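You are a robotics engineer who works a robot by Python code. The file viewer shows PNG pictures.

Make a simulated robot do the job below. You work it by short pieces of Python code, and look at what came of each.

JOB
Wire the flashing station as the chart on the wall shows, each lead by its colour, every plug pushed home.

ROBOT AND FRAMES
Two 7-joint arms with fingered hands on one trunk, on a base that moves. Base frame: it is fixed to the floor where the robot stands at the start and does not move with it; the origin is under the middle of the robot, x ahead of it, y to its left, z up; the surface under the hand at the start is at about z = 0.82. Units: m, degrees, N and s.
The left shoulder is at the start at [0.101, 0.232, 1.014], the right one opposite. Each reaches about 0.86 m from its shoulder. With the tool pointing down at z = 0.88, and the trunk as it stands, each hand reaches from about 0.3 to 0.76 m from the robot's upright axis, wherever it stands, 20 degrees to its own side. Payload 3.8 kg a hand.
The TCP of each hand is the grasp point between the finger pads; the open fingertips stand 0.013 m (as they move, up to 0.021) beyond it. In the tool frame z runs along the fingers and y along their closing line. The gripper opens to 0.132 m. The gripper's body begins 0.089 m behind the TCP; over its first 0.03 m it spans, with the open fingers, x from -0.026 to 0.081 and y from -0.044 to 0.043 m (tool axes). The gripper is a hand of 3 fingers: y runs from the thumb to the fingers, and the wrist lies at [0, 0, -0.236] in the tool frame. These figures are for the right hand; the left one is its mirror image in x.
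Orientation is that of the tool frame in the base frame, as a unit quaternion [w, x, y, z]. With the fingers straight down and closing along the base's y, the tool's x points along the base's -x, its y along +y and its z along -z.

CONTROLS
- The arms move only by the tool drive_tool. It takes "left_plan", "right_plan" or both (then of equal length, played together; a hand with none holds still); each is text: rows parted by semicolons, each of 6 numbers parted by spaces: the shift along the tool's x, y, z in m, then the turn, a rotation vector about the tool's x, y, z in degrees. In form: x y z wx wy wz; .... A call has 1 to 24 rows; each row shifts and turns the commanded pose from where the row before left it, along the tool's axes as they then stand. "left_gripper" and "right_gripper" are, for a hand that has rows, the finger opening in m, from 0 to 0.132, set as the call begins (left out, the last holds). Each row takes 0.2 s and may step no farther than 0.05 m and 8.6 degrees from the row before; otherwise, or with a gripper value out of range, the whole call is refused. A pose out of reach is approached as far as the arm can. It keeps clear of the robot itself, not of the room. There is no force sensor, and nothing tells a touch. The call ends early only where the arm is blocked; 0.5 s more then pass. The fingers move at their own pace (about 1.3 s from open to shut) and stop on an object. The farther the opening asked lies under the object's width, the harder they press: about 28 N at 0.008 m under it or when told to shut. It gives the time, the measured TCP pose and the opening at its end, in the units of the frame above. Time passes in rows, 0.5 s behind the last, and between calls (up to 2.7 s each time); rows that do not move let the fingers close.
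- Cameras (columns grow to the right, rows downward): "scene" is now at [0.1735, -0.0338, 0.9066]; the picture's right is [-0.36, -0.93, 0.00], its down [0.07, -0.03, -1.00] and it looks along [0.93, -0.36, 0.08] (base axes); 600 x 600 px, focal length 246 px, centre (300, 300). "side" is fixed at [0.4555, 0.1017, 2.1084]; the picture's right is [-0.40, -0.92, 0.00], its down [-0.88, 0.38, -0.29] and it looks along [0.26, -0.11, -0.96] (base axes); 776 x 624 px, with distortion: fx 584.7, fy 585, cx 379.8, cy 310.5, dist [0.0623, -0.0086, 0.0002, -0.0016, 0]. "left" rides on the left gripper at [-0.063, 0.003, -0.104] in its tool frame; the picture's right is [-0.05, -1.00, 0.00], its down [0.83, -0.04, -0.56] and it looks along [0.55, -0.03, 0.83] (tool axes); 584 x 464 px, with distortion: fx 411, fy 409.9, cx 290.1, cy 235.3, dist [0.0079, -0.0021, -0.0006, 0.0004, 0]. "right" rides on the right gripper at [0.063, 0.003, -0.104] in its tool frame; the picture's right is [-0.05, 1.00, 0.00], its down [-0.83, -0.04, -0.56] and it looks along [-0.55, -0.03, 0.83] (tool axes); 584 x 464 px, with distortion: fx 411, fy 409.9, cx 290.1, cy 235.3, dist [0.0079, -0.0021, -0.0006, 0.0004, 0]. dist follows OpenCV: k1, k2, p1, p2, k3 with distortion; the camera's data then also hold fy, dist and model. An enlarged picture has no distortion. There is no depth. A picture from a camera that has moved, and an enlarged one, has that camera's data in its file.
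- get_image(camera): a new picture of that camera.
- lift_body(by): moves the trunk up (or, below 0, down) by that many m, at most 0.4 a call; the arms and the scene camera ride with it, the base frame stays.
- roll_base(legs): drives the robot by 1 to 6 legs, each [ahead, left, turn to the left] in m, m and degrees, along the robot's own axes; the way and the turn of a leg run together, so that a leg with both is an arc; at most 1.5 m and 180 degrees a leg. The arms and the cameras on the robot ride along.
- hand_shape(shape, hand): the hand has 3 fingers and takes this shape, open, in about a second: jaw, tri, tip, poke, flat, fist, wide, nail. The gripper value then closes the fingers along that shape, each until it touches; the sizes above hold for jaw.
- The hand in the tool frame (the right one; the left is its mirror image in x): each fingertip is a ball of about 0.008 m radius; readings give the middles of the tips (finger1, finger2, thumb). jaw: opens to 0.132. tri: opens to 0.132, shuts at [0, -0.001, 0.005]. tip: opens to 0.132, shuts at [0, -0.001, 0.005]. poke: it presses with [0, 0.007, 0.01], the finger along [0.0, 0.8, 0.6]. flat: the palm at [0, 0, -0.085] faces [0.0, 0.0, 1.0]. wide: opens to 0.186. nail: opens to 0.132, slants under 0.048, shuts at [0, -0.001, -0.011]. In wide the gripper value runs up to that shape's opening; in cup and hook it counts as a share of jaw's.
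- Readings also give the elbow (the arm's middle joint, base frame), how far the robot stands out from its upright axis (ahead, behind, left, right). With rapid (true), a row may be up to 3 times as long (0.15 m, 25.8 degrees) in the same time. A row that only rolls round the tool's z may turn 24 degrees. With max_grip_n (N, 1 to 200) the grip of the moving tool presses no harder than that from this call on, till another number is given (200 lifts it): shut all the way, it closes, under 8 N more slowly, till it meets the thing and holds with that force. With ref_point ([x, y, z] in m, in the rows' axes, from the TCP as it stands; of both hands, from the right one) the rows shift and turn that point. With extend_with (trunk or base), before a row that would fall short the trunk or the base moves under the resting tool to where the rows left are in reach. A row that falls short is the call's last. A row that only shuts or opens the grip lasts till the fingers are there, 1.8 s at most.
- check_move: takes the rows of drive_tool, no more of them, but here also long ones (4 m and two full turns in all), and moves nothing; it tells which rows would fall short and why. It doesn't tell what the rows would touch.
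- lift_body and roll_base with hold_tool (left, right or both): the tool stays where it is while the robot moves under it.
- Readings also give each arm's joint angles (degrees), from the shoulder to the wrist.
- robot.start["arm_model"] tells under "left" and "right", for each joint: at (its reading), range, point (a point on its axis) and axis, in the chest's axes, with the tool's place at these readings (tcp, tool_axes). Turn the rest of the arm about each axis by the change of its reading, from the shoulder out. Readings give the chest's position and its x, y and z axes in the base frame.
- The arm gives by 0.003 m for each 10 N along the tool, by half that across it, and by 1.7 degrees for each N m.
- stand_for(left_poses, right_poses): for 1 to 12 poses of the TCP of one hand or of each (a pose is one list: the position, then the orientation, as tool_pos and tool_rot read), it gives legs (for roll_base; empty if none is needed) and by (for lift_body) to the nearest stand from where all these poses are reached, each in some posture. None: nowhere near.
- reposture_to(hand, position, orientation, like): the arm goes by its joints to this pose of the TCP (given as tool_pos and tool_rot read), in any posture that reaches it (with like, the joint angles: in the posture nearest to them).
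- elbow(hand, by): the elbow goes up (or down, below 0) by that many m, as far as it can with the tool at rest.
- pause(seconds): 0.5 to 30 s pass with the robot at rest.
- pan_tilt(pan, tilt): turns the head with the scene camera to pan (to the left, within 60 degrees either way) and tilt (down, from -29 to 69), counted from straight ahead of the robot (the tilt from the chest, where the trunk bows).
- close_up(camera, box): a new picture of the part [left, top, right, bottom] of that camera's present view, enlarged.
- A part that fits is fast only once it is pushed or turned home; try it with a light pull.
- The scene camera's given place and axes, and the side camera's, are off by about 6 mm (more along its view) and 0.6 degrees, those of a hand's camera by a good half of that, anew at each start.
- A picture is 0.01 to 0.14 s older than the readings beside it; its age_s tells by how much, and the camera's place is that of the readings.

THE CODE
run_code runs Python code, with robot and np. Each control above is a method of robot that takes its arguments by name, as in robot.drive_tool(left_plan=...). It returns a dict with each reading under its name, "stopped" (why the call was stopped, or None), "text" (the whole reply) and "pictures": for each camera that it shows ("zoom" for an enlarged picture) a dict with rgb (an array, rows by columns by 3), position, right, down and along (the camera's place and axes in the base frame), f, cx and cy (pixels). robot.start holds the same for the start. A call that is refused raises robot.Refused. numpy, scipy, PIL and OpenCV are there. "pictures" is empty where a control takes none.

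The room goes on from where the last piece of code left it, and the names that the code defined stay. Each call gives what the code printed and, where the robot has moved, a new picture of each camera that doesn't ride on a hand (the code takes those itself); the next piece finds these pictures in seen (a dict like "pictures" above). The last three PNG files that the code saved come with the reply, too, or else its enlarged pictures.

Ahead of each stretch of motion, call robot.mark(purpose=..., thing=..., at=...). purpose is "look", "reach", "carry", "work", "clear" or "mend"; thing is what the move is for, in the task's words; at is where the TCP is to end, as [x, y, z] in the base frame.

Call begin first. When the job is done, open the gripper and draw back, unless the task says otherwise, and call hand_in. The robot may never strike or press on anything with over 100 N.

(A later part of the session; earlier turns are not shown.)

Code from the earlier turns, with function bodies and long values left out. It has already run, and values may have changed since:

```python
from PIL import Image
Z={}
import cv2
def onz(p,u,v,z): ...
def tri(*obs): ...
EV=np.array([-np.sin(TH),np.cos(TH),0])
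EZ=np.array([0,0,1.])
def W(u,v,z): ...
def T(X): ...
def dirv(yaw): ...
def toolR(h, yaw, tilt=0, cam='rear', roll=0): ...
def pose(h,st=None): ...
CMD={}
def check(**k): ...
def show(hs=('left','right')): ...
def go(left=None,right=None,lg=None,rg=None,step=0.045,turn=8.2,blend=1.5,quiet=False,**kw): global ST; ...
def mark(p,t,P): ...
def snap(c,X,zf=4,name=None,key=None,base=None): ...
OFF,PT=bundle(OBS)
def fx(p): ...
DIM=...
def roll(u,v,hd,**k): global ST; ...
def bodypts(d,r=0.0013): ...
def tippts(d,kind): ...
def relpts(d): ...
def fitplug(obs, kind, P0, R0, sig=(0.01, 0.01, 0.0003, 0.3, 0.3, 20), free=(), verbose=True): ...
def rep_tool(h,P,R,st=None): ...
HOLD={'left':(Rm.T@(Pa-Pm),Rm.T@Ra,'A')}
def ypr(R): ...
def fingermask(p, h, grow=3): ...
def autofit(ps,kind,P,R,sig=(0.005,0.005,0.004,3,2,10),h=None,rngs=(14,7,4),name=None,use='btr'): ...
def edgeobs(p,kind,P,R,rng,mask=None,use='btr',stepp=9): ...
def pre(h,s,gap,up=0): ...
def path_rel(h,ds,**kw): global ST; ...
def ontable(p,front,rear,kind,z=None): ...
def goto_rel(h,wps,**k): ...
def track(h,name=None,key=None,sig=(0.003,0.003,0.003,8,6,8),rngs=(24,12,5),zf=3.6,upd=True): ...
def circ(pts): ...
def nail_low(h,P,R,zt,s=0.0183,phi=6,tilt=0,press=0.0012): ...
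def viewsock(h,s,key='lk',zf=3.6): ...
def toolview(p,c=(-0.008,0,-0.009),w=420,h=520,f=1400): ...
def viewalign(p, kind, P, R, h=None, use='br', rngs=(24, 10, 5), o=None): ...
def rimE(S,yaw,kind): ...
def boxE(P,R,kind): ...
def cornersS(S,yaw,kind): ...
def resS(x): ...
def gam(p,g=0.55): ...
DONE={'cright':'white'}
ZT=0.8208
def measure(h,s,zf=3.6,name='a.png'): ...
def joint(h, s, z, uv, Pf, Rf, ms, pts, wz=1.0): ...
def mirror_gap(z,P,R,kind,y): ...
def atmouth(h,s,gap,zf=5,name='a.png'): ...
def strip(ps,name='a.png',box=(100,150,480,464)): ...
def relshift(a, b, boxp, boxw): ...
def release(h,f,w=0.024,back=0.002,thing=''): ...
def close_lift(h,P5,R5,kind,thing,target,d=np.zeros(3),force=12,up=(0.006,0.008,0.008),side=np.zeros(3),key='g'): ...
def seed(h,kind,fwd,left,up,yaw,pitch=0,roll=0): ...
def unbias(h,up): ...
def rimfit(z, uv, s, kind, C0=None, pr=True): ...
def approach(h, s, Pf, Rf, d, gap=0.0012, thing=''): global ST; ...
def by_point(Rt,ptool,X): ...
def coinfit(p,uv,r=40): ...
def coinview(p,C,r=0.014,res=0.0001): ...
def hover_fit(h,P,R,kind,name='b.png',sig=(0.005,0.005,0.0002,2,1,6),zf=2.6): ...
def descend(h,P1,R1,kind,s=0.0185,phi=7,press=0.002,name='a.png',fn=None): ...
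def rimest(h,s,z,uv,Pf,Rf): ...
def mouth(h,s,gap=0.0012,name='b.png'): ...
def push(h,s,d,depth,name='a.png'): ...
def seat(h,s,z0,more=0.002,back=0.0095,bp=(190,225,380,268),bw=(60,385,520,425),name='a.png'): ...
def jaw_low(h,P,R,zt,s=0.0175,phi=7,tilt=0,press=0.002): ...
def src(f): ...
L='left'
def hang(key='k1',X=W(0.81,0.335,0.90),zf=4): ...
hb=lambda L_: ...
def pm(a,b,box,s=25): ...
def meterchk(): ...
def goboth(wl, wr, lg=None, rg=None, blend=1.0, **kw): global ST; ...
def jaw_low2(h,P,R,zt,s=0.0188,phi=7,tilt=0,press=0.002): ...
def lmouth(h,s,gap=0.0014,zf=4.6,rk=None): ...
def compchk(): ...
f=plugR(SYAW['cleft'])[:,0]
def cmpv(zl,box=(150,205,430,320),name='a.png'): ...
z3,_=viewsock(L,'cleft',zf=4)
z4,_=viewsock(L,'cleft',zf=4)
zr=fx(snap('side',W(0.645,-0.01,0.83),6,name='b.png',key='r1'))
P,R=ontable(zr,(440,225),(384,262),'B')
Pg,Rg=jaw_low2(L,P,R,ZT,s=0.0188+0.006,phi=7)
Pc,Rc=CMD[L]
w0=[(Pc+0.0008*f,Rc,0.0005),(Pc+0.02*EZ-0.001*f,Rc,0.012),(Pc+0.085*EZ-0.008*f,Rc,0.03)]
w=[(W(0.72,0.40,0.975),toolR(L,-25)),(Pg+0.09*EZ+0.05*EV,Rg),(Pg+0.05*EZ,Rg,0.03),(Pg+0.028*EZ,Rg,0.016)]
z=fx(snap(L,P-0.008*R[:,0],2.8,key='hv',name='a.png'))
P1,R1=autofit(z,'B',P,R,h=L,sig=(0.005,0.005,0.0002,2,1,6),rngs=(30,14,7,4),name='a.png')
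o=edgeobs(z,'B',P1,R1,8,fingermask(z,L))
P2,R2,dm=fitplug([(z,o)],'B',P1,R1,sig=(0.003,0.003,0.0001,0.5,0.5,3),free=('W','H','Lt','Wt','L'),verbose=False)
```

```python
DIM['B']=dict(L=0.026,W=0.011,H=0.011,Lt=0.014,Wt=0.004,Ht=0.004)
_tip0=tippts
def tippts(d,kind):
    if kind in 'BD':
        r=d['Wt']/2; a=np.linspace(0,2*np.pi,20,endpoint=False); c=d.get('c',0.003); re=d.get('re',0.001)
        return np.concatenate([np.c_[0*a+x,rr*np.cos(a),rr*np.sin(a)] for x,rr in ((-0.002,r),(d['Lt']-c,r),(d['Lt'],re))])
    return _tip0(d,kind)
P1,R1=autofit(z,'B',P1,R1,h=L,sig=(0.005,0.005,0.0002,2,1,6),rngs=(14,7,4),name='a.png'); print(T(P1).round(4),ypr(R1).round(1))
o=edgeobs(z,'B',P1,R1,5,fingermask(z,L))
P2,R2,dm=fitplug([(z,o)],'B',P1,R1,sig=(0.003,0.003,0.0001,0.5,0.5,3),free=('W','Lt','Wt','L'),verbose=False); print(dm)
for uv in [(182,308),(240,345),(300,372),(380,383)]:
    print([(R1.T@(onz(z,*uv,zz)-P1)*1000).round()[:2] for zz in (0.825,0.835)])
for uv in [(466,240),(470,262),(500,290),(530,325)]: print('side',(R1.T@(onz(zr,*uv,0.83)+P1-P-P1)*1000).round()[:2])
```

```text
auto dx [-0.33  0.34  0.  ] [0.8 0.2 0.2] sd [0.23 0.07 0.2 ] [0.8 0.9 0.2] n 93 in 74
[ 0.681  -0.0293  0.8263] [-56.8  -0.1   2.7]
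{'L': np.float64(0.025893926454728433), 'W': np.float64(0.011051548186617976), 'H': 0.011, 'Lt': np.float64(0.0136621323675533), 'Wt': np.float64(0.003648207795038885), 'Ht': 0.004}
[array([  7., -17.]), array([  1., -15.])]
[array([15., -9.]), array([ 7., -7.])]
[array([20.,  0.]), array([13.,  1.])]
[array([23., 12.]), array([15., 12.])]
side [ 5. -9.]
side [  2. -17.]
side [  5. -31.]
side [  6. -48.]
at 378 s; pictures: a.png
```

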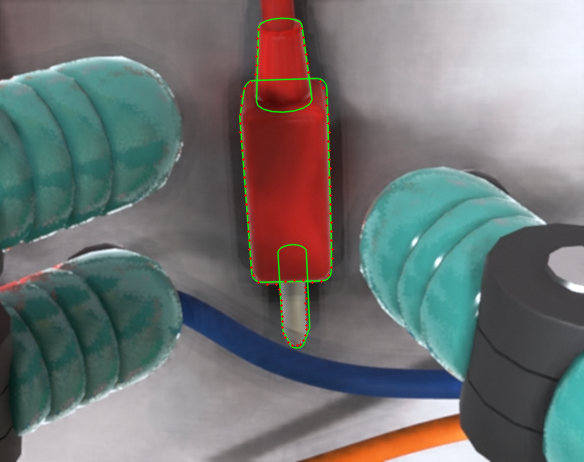

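```python
DIM['B']['Wt']=0.0038; DIM['B']['Lt']=0.0138
Pg,Rg=jaw_low2(L,P1,R1,ZT,s=0.0186,phi=6,press=0.0015); fB=dirv(ypr(R1)[0])
goto_rel(L,[(Pg+0.008*EZ-0.004*fB,Rg,0.014),(Pg+0.002*EZ-0.001*fB,Rg,0.005),(Pg,Rg,0.003)],blend=0.4)
z=fx(snap(L,(290,235),2.5,key='dn')); P5,R5=autofit(z,'B',P1,R1,h=L,sig=(0.004,0.004,0.0003,2,1,5),rngs=(24,12,7,4),name='a.png'); rep_tool(L,P5,R5)
```

```text
rows 4 clock 379.2
left [ 0.6676 -0.0127  0.8359] err [-0.4  0.5  2.7] mm 0.2 deg w 0.0205 q [113.9, 0.5, -74.3, 69.2, -95.2, 89.0, 98.7] elb [0.545 0.259 1.082] tips [[-0.0121, 0.0167, 0.0049], [0.0112, 0.0169, 0.0052], [-0.001, -0.0189, 0.0042]]
auto dx [ 0.48 -0.51  0.09] [ 0.9 -0.1 -0.2] sd [0.27 0.07 0.29] [0.9 0.8 0.2] n 90 in 69
in hand: front face fwd/left/up mm [21.51  4.05 -9.48] yaw/pitch(down+)/roll [ 6.  -0.4  3.7]
at 379 s; pictures: scene, side, a.png
```

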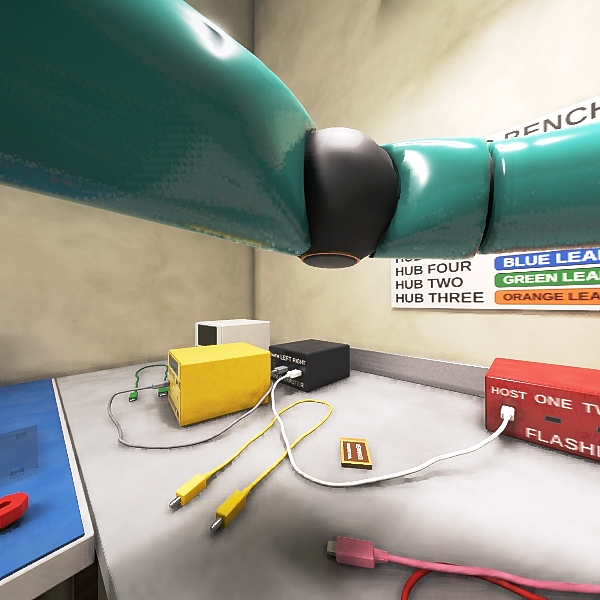

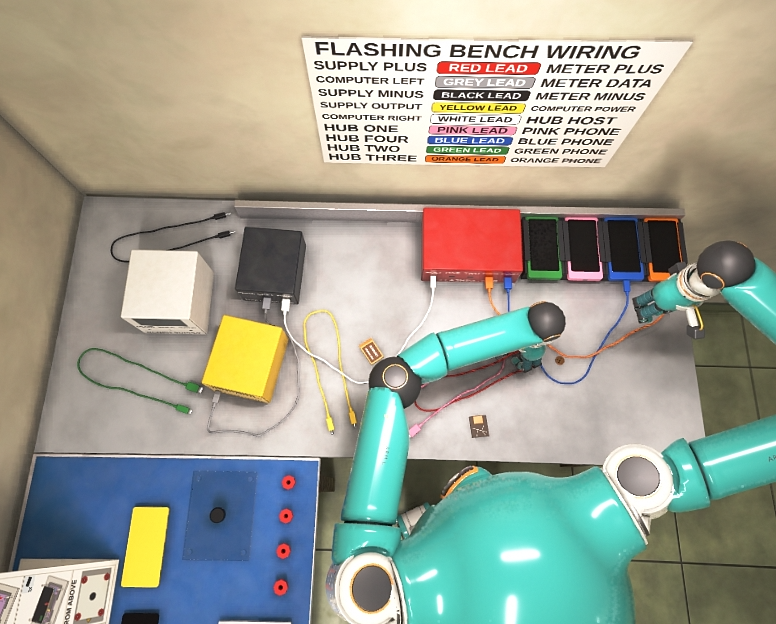

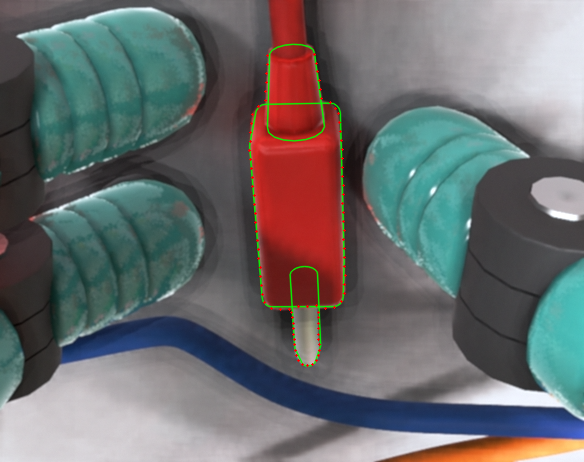

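```python
def settle(h,P5,R5,s=0.0186,zt=None,tol=0.0012):
    # small correction so that the plug's face is s ahead of the TCP
    f=dirv(ypr(R5)[0]); l=dirv(ypr(R5)[0]+90); sg=1 if h=='right' else -1
    for i in range(2):
        Pm,Rm=pose(h); e=(P5-s*f+sg*0.0008*l-Pm)*[1,1,0]
        if np.linalg.norm(e)<tol: break
        dz=0 if zt is None or i else zt-Pm[2]
        path_rel(h,[e+dz*EZ]); show((h,))
    Pm,Rm=pose(h); print('s',((P5-Pm)@f).round(4),'l',((P5-Pm)@l).round(4))
settle(L,P5,R5,zt=0.8348)
Pm,Rm=pose(L); HOLD[L]=(Rm.T@(P5-Pm),Rm.T@R5,'B')
path_rel(L,[np.zeros(3)]*2,left_gripper=0.0,max_grip_n=12)
mark('carry','red lead, first plug',PT['mplus'])
path_rel(L,[0.003*EZ-0.005*fB,0.003*EZ-0.009*fB,0.010*EZ-0.006*fB,0.014*EZ-0.003*fB]); show((L,))
z=track(L,'a.png','rb',zf=2.8)
```

```text
left [ 0.6695 -0.014   0.8342] err [-1.   1.4  2.1] mm 0.3 deg w 0.021 q [114.0, -0.2, -74.4, 67.8, -95.2, 88.9, 98.1] elb [0.543 0.256 1.079] tips [[-0.0121, 0.0167, 0.0049], [0.0112, 0.0169, 0.0052], [-0.001, -0.0189, 0.0042]]
s 0.0196 l 0.0008
left [0.6589 0.005  0.8631] err [0.9 1.1 1. ] mm 0.3 deg w 0.0033 q [115.1, 5.3, -72.4, 76.2, -93.3, 91.5, 101.3] elb [0.55  0.283 1.095] tips [[-0.0123, 0.0117, 0.0064], [0.0124, 0.0099, 0.0056], [-0.0002, -0.0118, 0.0035]]
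auto dx [-0.62 -1.17 -0.39] [-0.5 -3.3  0.7] sd [0.77 0.11 0.98] [1.6 1.4 0.2] n 65 in 44
in hand: front face fwd/left/up mm [18.96  1.7  -8.29] yaw/pitch(down+)/roll [ 6.5 -3.7  3. ]
at 382 s; pictures: scene, side, a.png
```

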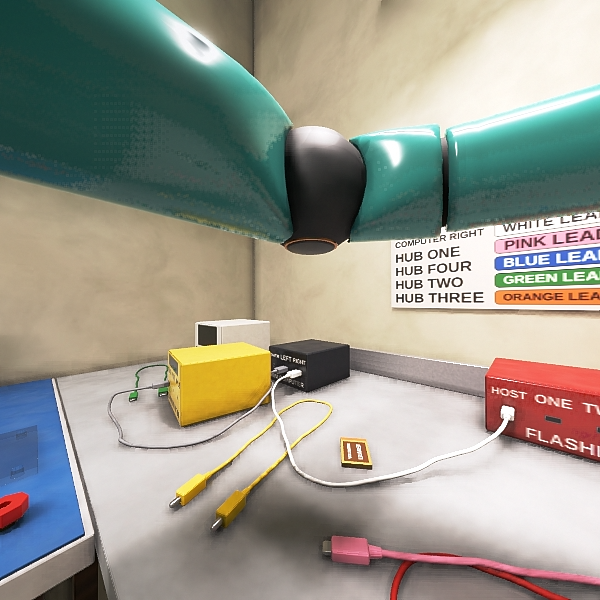

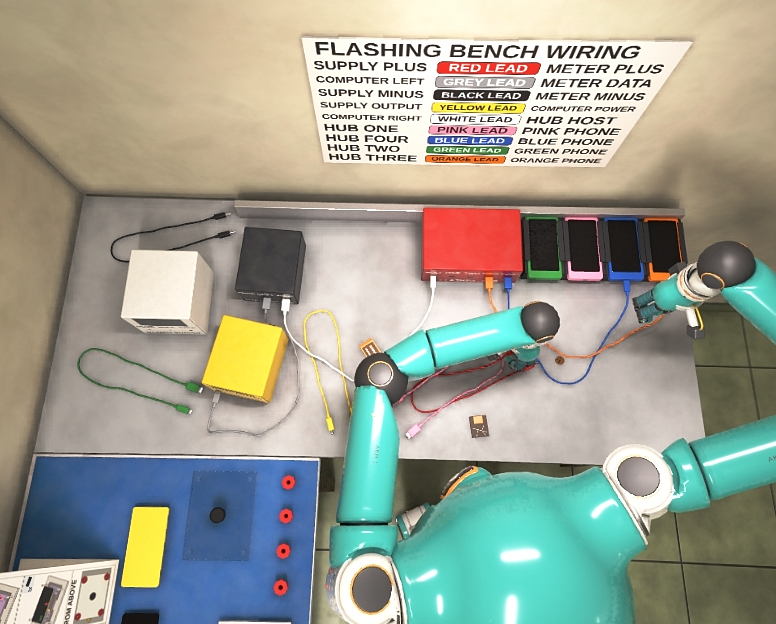

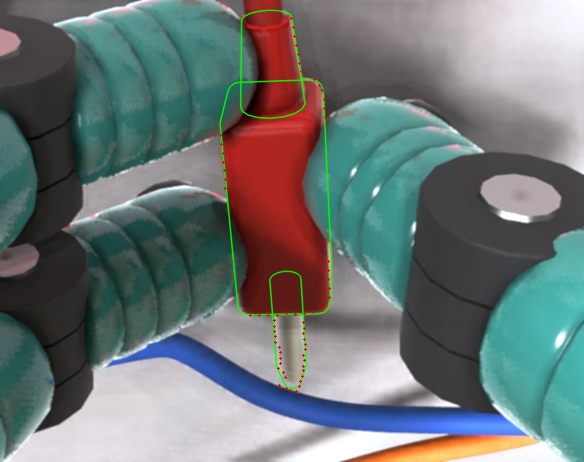

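```python
w=[(W(0.635,0.045,0.95),toolR(L,-58,8),0.03),(W(0.585,0.13,1.02),toolR(L,-52,20),0.035),(W(0.55,0.23,1.05),toolR(L,-45,28),0.03)]
check(left=w); go(left=w)
ST=robot.pan_tilt(pan=0,tilt=0)
zs=fx(snap('scene',W(0.56,0.17,0.85),1.8,name='a.png'))
zz=fx(snap('side',W(0.57,0.13,0.83),3.2,name='b.png'))
```

```text
N 13 every row is in reach
left fingertips at the last pose, as now bent (base frame): [[0.583, -0.018, 1.04], [0.591, -0.038, 1.051], [0.608, -0.019, 1.047]]
rows 13 clock 385.3
left [0.5476 0.2313 1.0496] err [-2.4  1.3 -0.4] mm 0.3 deg w 0.0033 q [102.1, 64.0, -35.3, 136.4, -77.7, 87.7, 123.5] elb [0.401 0.575 1.139] tips [[-0.0123, 0.0117, 0.0064], [0.0124, 0.0099, 0.0056], [-0.0002, -0.0118, 0.0035]]
at 387 s; pictures: scene, side, a.png, b.png
```

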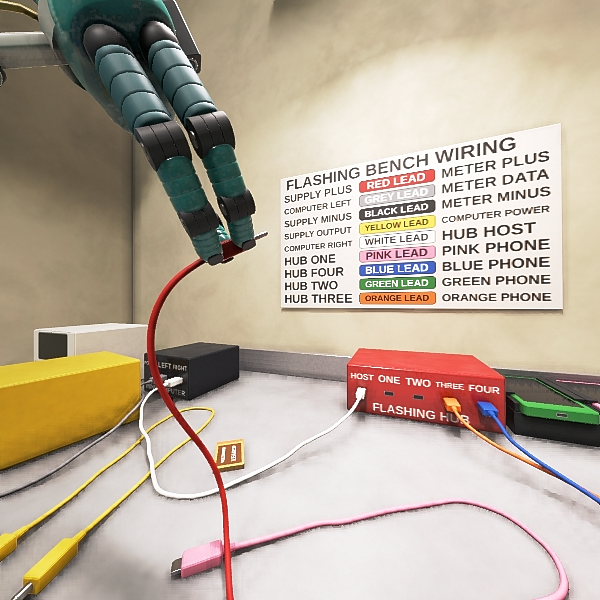

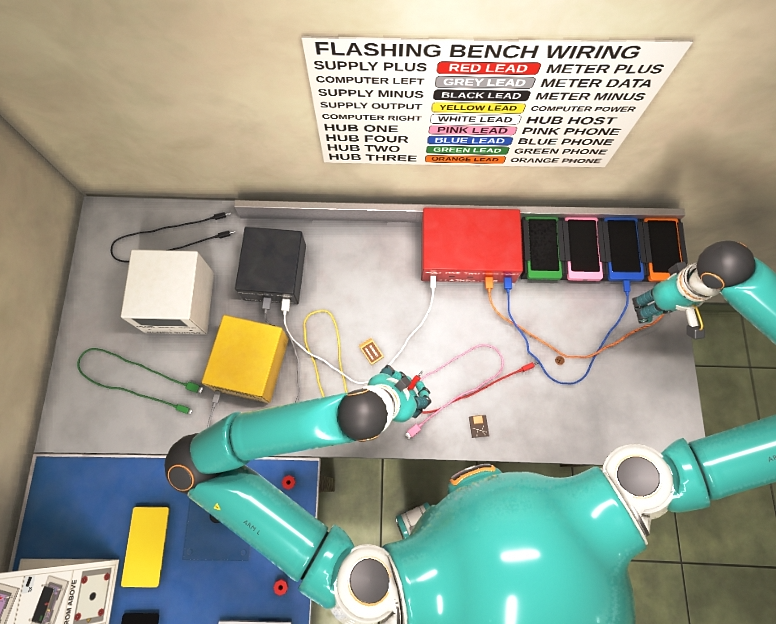

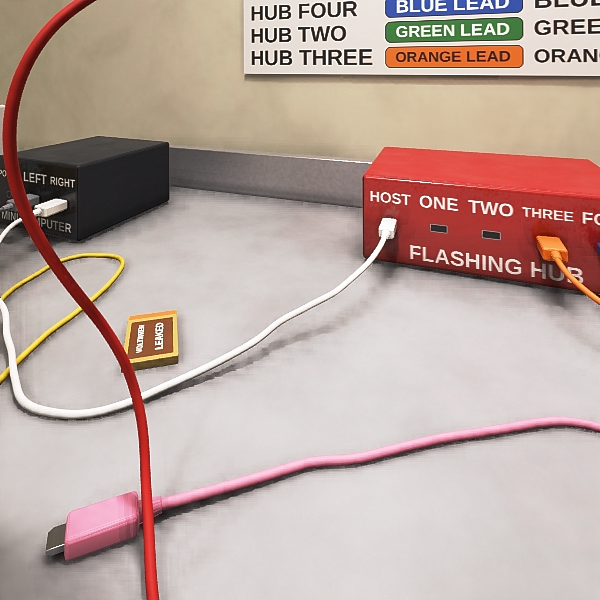

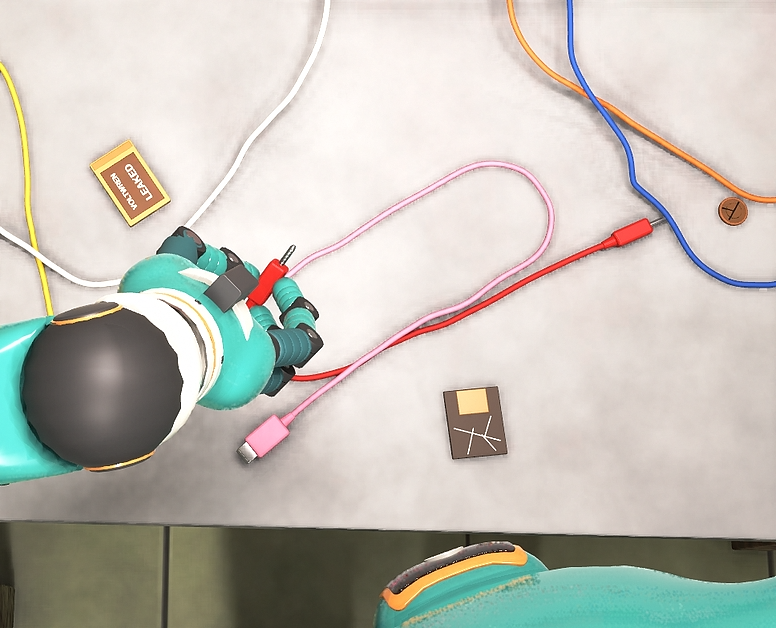

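```python
w=[(W(0.64,0.36,1.07),toolR(L,-28,32),0.03),(W(0.72,0.46,1.12),toolR(L,-15,40),0.025)]
check(left=w); go(left=w)
zs=fx(snap('scene',W(0.60,0.17,0.85),1.8,name='a.png'))
zz=fx(snap('side',W(0.59,0.16,0.83),3.2,name='b.png'))
```

```text
N 13 every row is in reach
left fingertips at the last pose, as now bent (base frame): [[0.836, 0.111, 1.108], [0.85, 0.1, 1.124], [0.857, 0.123, 1.118]]
rows 13 clock 389.6
left [0.7195 0.4606 1.1213] err [-0.5  0.6  1.3] mm 0.2 deg w 0.0033 q [96.4, 74.8, -33.2, 99.7, -89.7, 83.1, 103.6] elb [0.346 0.606 1.143] tips [[-0.0123, 0.0117, 0.0064], [0.0125, 0.0102, 0.0052], [-0.0007, -0.0108, 0.0042]]
at 390 s; pictures: scene, side, a.png, b.png
```

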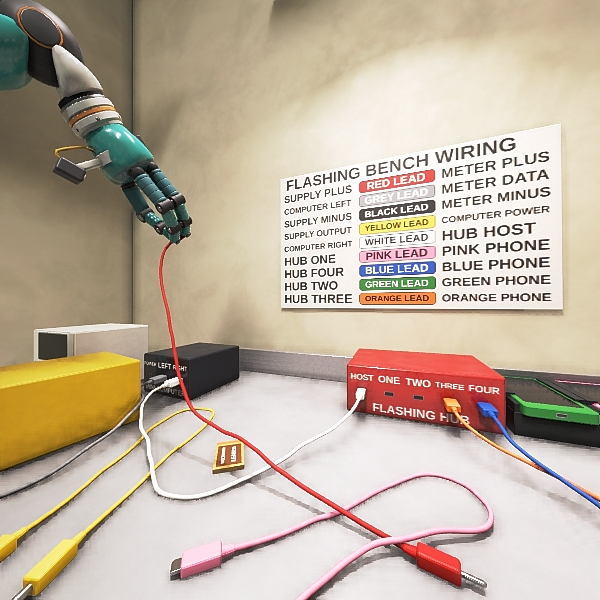

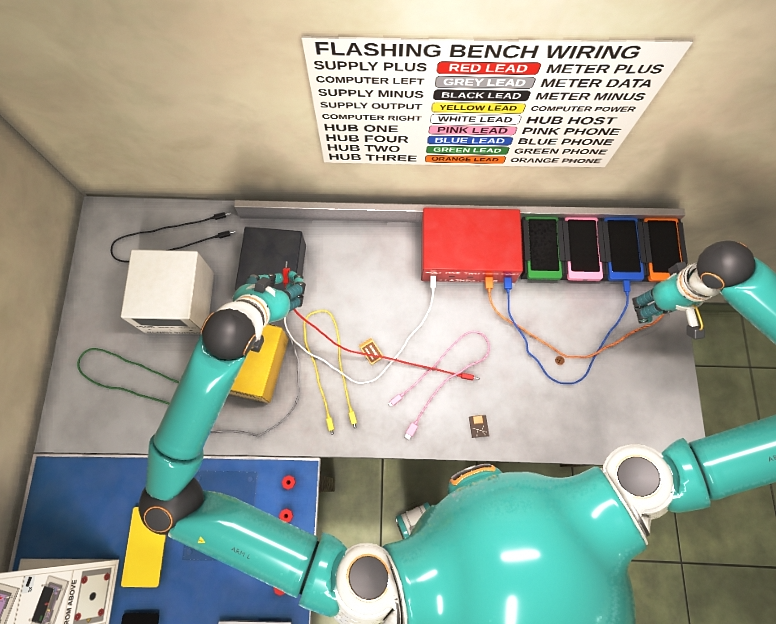

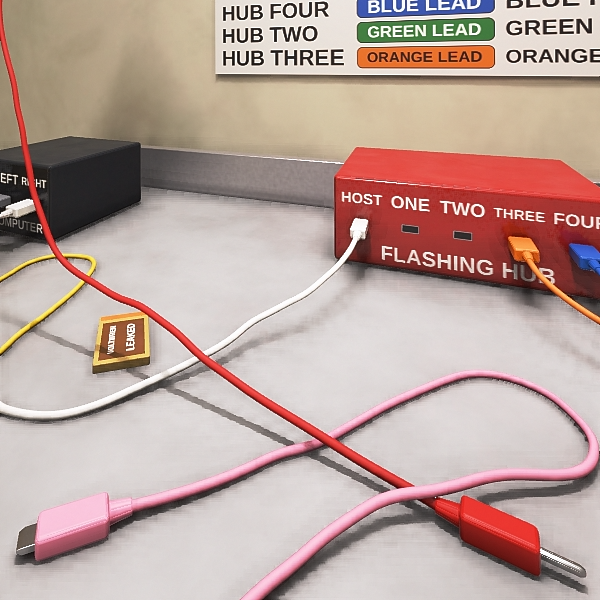

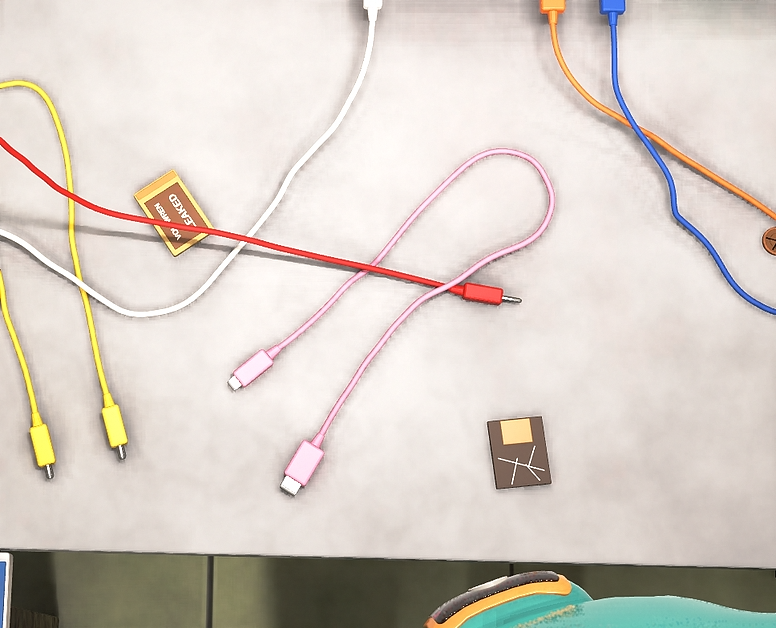

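```python
w=[(W(0.69,0.42,1.22),toolR(L,-15,52),0.025),(W(0.675,0.40,1.275),toolR(L,-15,58),0.02)]
go(left=w)
zs=fx(snap('scene',W(0.62,0.18,0.85),2.2,name='a.png'))
zz=fx(snap('side',W(0.59,0.16,0.83),3.2,name='b.png'))
```

```text
rows 10 clock 392.6
left [0.6743 0.4003 1.275 ] err [-0.7  0.3  0. ] mm 0.4 deg w 0.0033 q [106.5, 77.8, -23.9, 107.9, -88.2, 81.8, 116.4] elb [0.337 0.604 1.184] tips [[-0.0123, 0.0117, 0.0064], [0.0118, 0.0099, 0.0057], [-0.0007, -0.0108, 0.0042]]
at 393 s; pictures: scene, side, a.png, b.png
```

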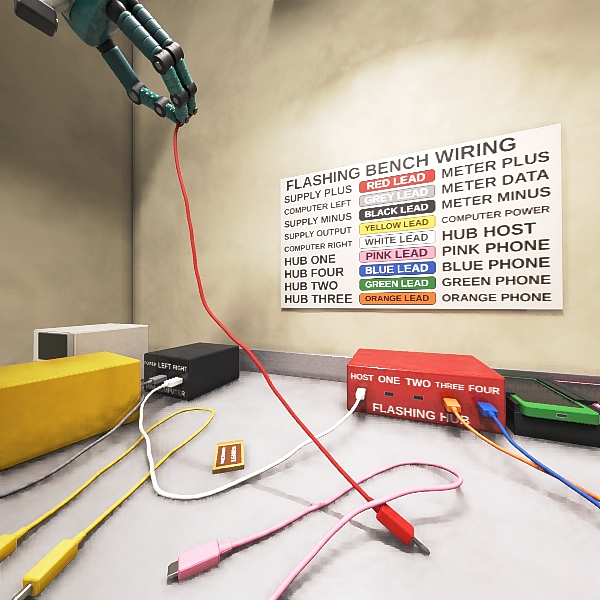

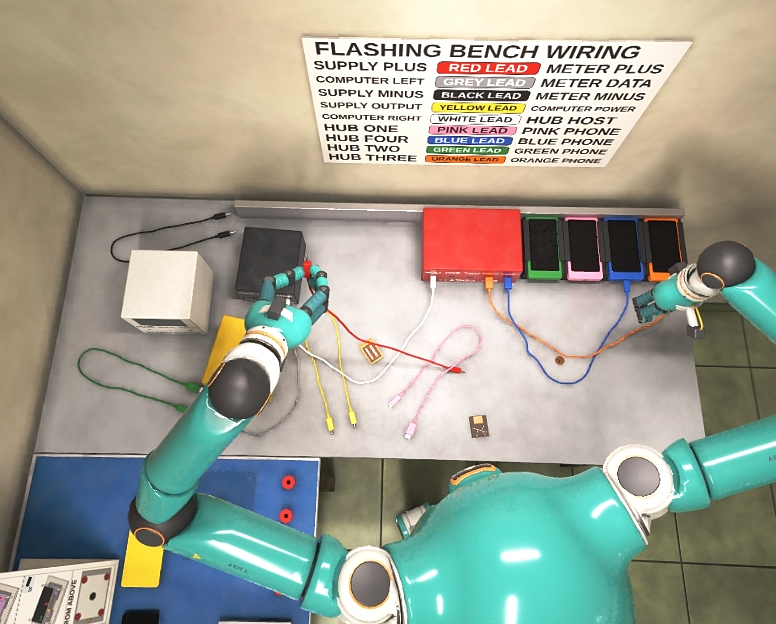

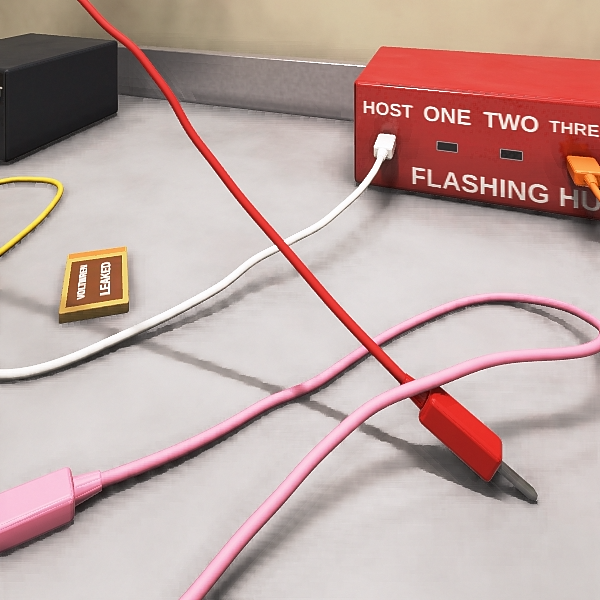

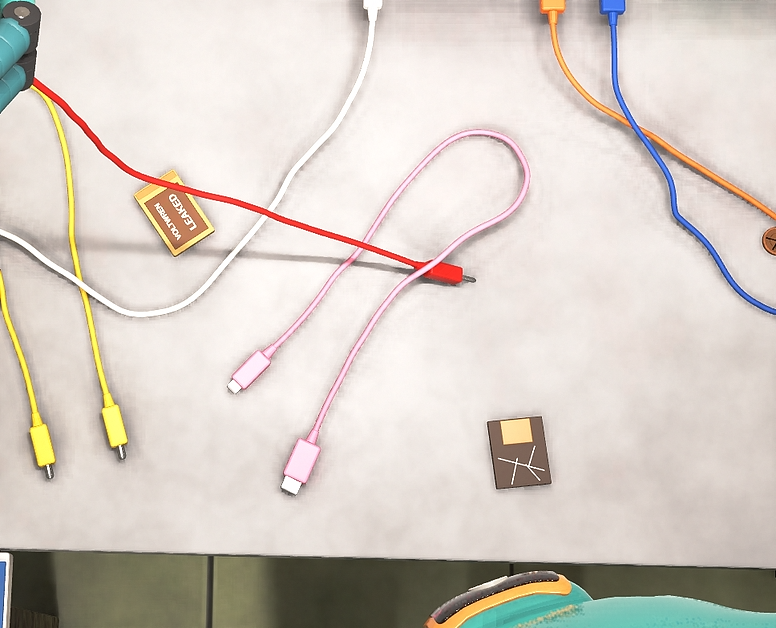

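```python
w=[(W(0.665,0.345,1.365),toolR(L,-15,66),0.02)]
go(left=w)
zs=fx(snap('scene',W(0.62,0.16,0.87),2.2,name='a.png'))
zz=fx(snap('side',W(0.59,0.16,0.83),3.2,name='b.png'))
```

```text
rows 7 clock 394.6
left [0.6644 0.3444 1.3664] err [-0.6 -0.6  1.4] mm 0.3 deg w 0.0033 q [121.8, 70.2, -26.4, 104.1, -93.2, 85.9, 123.9] elb [0.372 0.57  1.231] tips [[-0.0123, 0.0117, 0.0064], [0.0118, 0.0099, 0.0057], [-0.0007, -0.0108, 0.0042]]
at 395 s; pictures: scene, side, a.png, b.png
```

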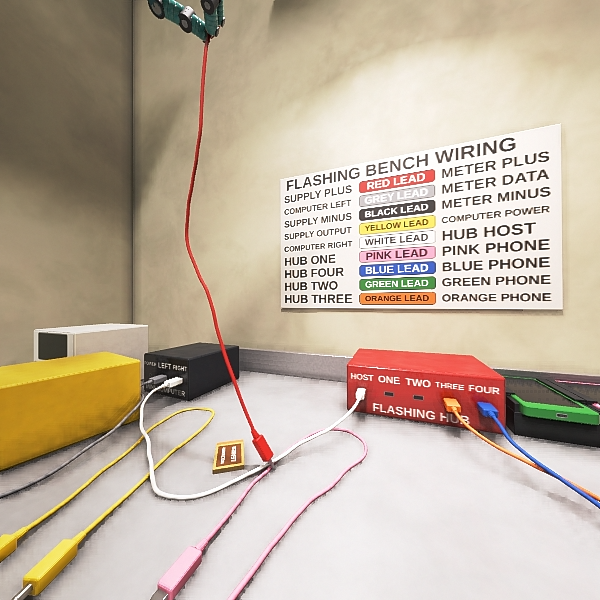

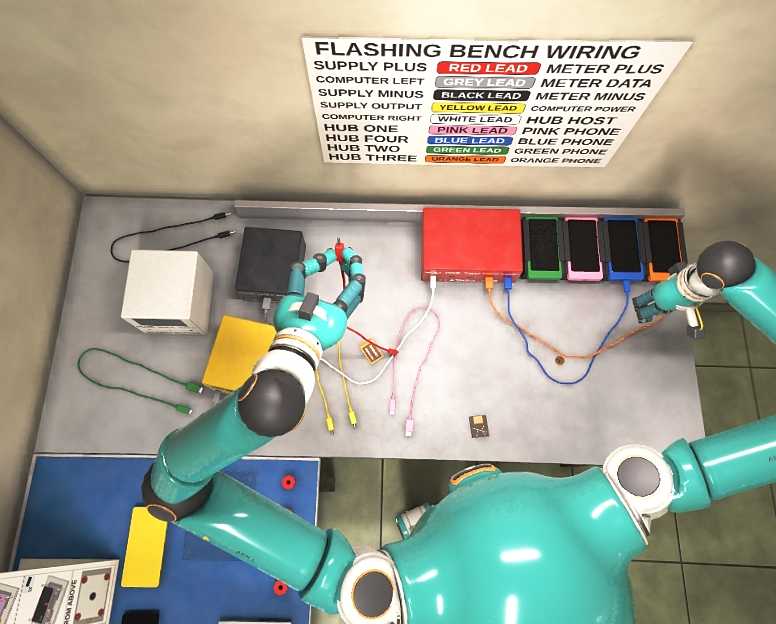

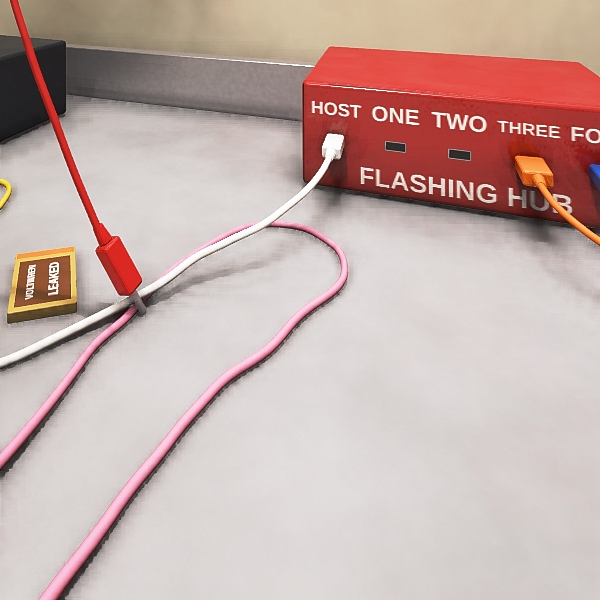

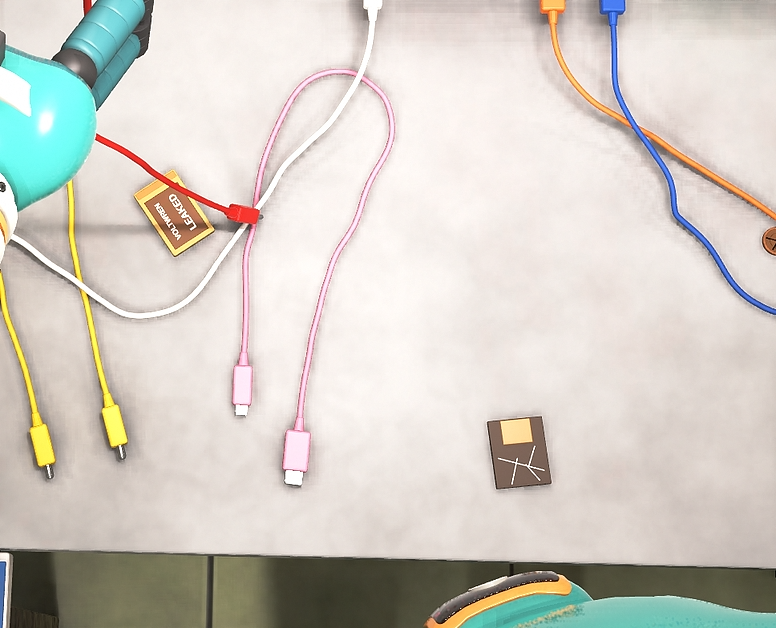

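```python
mark('carry','red lead, first plug',PT['splus'])
roll(0.255,0.12,9,hold_tool='left'); show()
w=[(W(0.663,0.335,1.43),toolR(L,-15,72),0.025),(W(0.66,0.38,1.525),toolR(L,-15,78),0.03),(W(0.672,0.525,1.52),toolR(L,-15,78),0.02)]
w2=[(W(0.672,0.525,1.485),toolR(L,-15,76),0.02),(W(0.635,0.59,1.465),toolR(L,-12,74),0.018),(W(0.585,0.67,1.41),toolR(L,-5,68),0.022),(W(0.53,0.76,1.27),toolR(L,5,50),0.03),(W(0.52,0.81,1.10),toolR(L,5,28),0.03),(W(0.58,0.80,0.96),toolR(L,-5,8),0.03),pre(L,'splus',0.012)]
check(left=w+w2)
zs=fx(snap('scene',W(0.62,0.3,0.87),2.2,name='a.png'))
```

```text
base [0.256 0.119 9.   ] None
left [0.6658 0.344  1.3667]  w 0.0033 q [127.5, 76.6, -25.3, 115.0, -92.1, 96.1, 139.1] elb [0.456 0.61  1.25 ] tips [[-0.0123, 0.0117, 0.0064], [0.0118, 0.0099, 0.0057], [-0.0007, -0.0108, 0.0042]]
right [ 0.6554 -0.2395  1.0507]  w 0.0033 q [97.0, 121.1, -52.9, 119.0, 118.7, -99.4, -51.2] elb [ 0.411 -0.398  1.224] tips [[0.0113, 0.0104, 0.0047], [-0.0121, 0.0097, 0.0052], [-0.0002, -0.0106, 0.0037]]
N 46 every row is in reach
left fingertips at the last pose, as now bent (base frame): [[0.906, 0.445, 0.866], [0.927, 0.433, 0.864], [0.928, 0.457, 0.866]]
at 398 s; pictures: scene, side, a.png
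```

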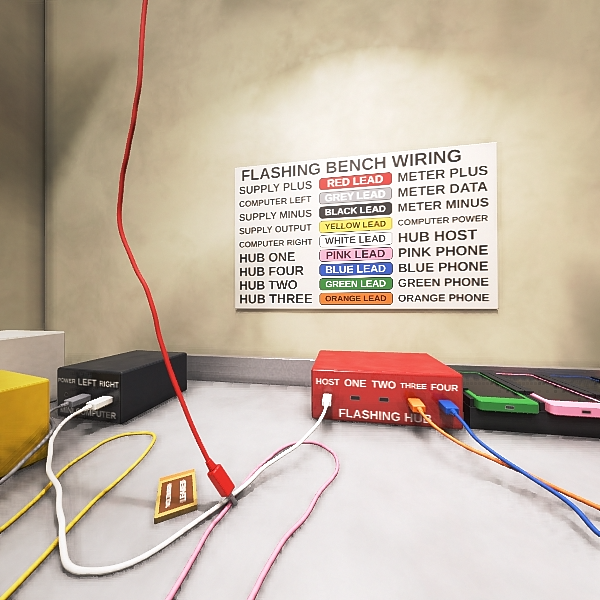

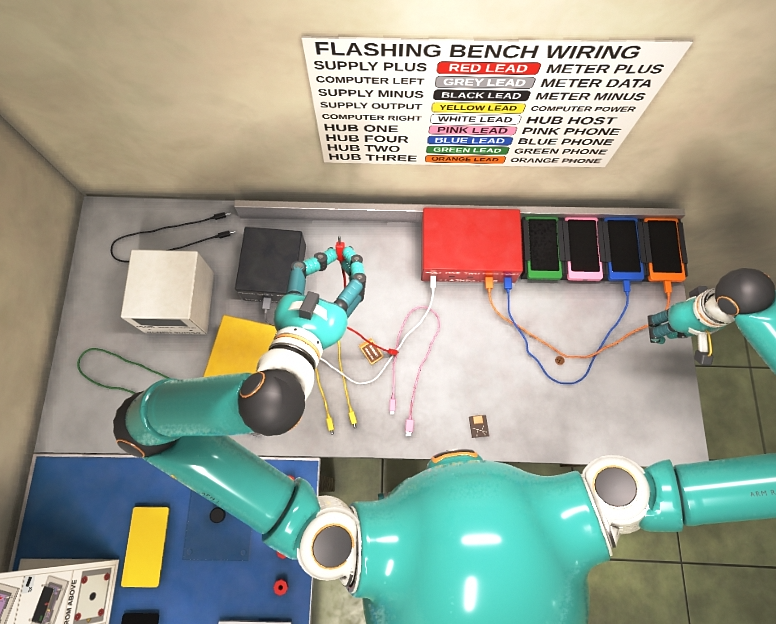

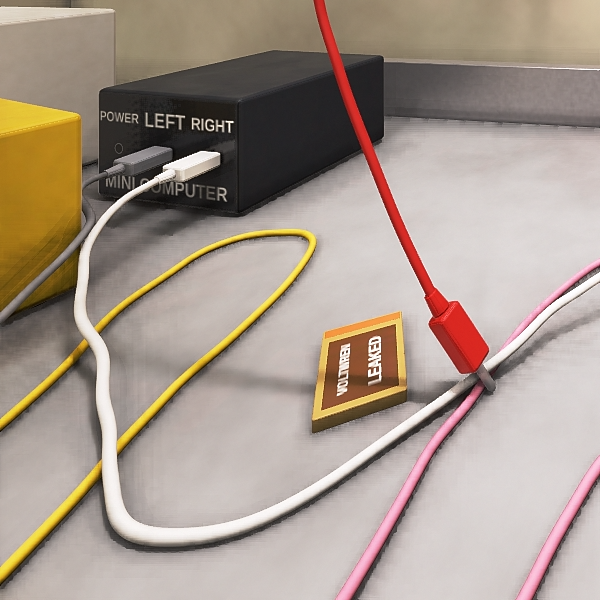

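```python
w=[(W(0.663,0.285,1.385),toolR(L,-15,68),0.025),(W(0.662,0.275,1.44),toolR(L,-15,73),0.03),(W(0.665,0.36,1.515),toolR(L,-15,78),0.035),(W(0.675,0.525,1.51),toolR(L,-15,78),0.035)]
go(left=w,blend=5.0)
ST=robot.pan_tilt(pan=36,tilt=0)
hang('k1',W(0.66,0.54,0.95),4)
```

```text
rows 18 clock 401.6
left [0.6759 0.5256 1.5104] err [0.9 0.6 0.4] mm 0.4 deg w 0.0033 q [133.7, 82.5, -20.7, 78.4, -93.8, 93.5, 101.8] elb [0.415 0.626 1.263] tips [[-0.0122, 0.0103, 0.0062], [0.0118, 0.0099, 0.0057], [-0.0007, -0.0108, 0.0042]]
at 404 s; pictures: scene, side, a.png, b.png
```

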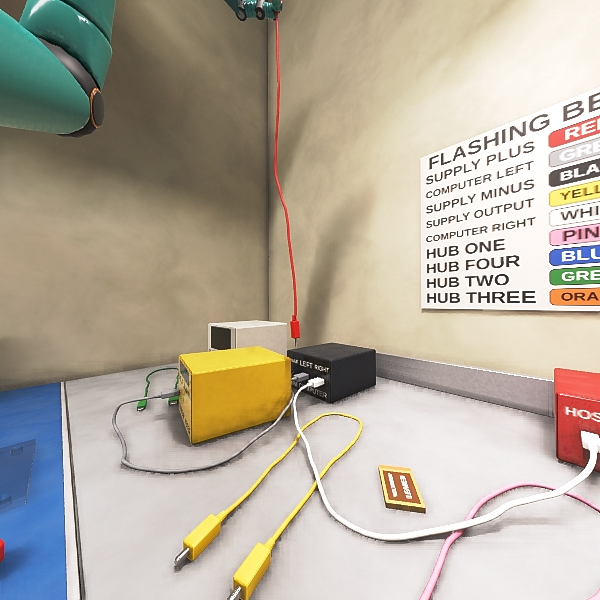

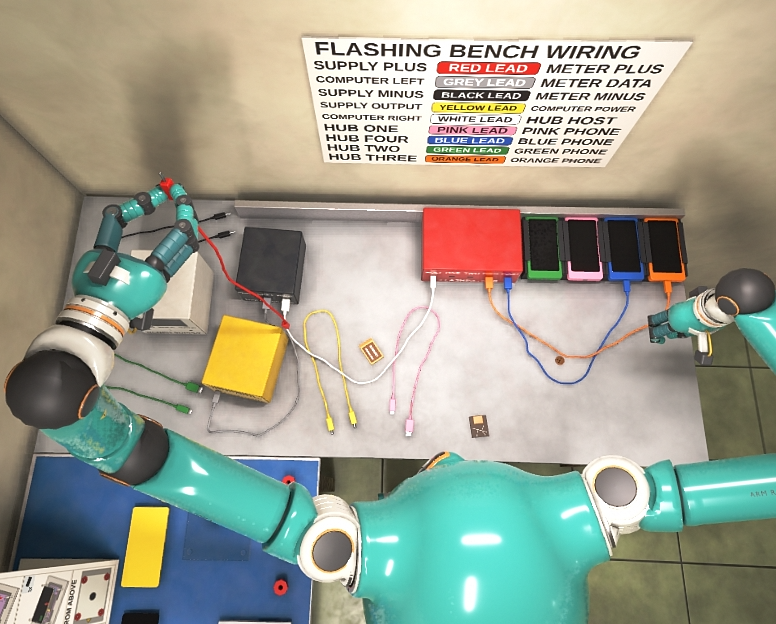

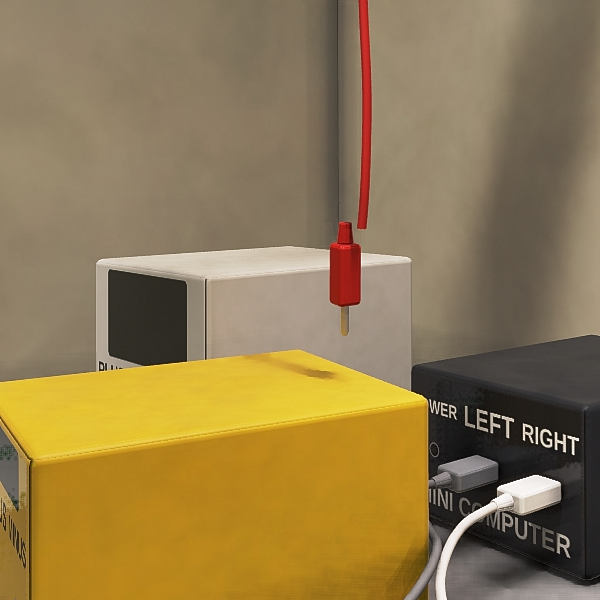

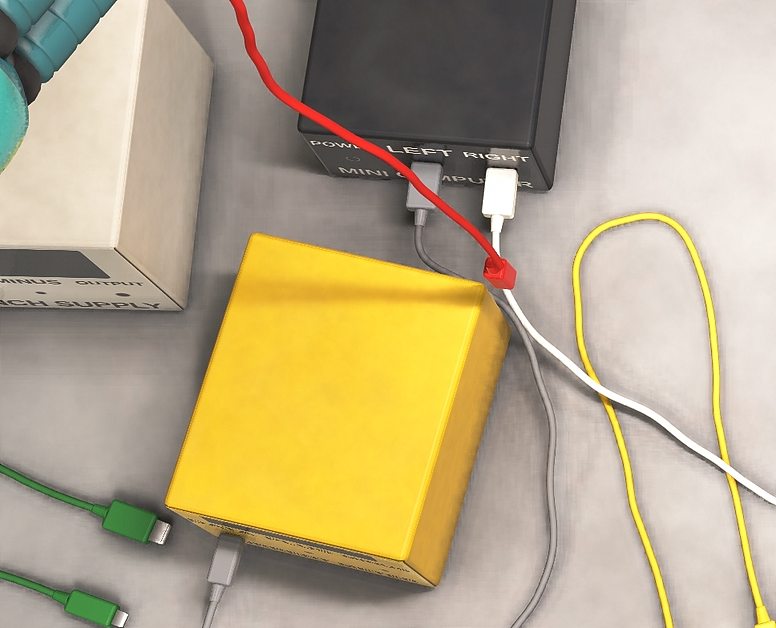

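```python
hang('k2',W(0.66,0.54,0.95),4)
```

```text
at 407 s; pictures: a.png, b.png
```

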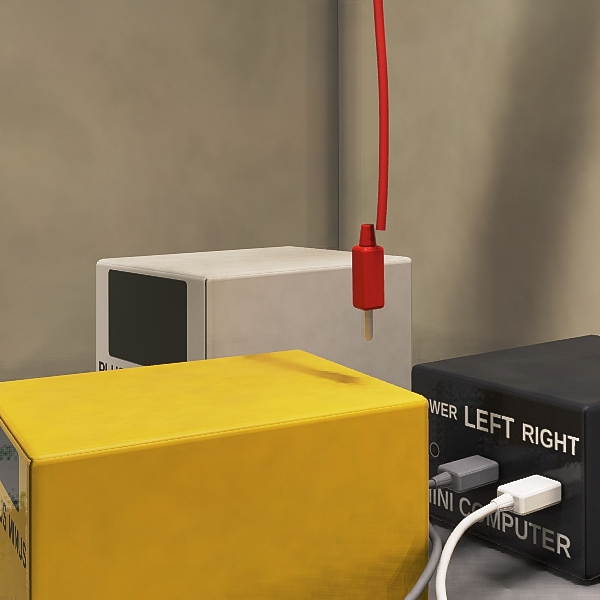

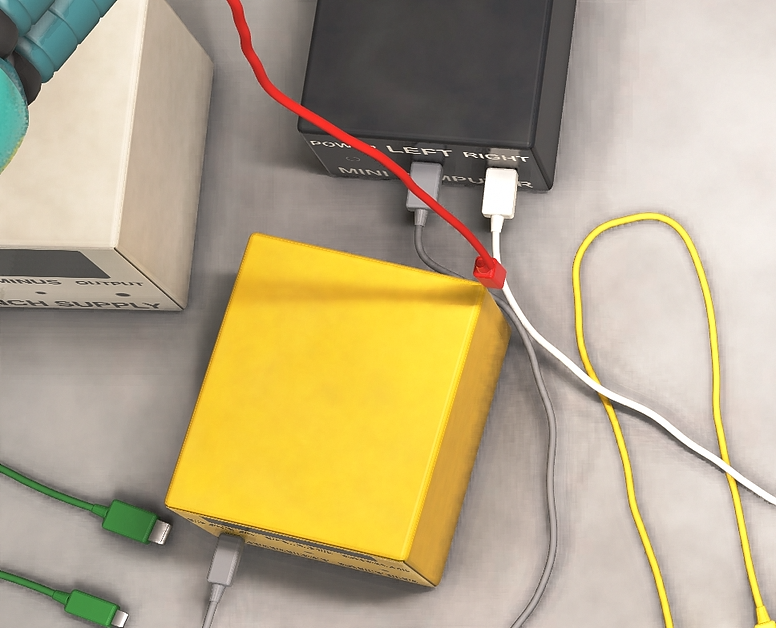

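```python
def redpos(zz):
    im=zz['rgb'].astype(int); m=((im[...,0]>120)&(im[...,1]<70)&(im[...,2]<70)).astype(np.uint8); return m
def lowtip(key):
    a=fx(Z[key+'s']); b=fx(Z[key]); ma=redpos(a); mb=cv2.erode(redpos(b),np.ones((13,13),np.uint8))
    ys,xs=np.nonzero(ma); y=ys.max(); x=xs[ys>y-8].mean(); ys2,xs2=np.nonzero(mb[150:]); 
    X,e=tri((a,x,y-30),(b,xs2.mean(),ys2.mean()+150)); print(T(X).round(4),np.round(e,4))
hang('k1',W(0.66,0.54,0.95),4); lowtip('k1')
ST=robot.pause(seconds=0.7)
hang('k2',W(0.66,0.54,0.95),4); lowtip('k2')
```

```text
code251:6: RuntimeWarning: Mean of empty slice.
  X,e=tri((a,x,y-30),(b,xs2.mean(),ys2.mean()+150)); print(T(X).round(4),np.round(e,4))
numpy/_core/_methods.py:144: RuntimeWarning: invalid value encountered in scalar divide
  ret = ret.dtype.type(ret / rcount)
[nan nan nan] [nan nan]
[nan nan nan] [nan nan]
at 411 s; pictures: scene, side, a.png, b.png
```

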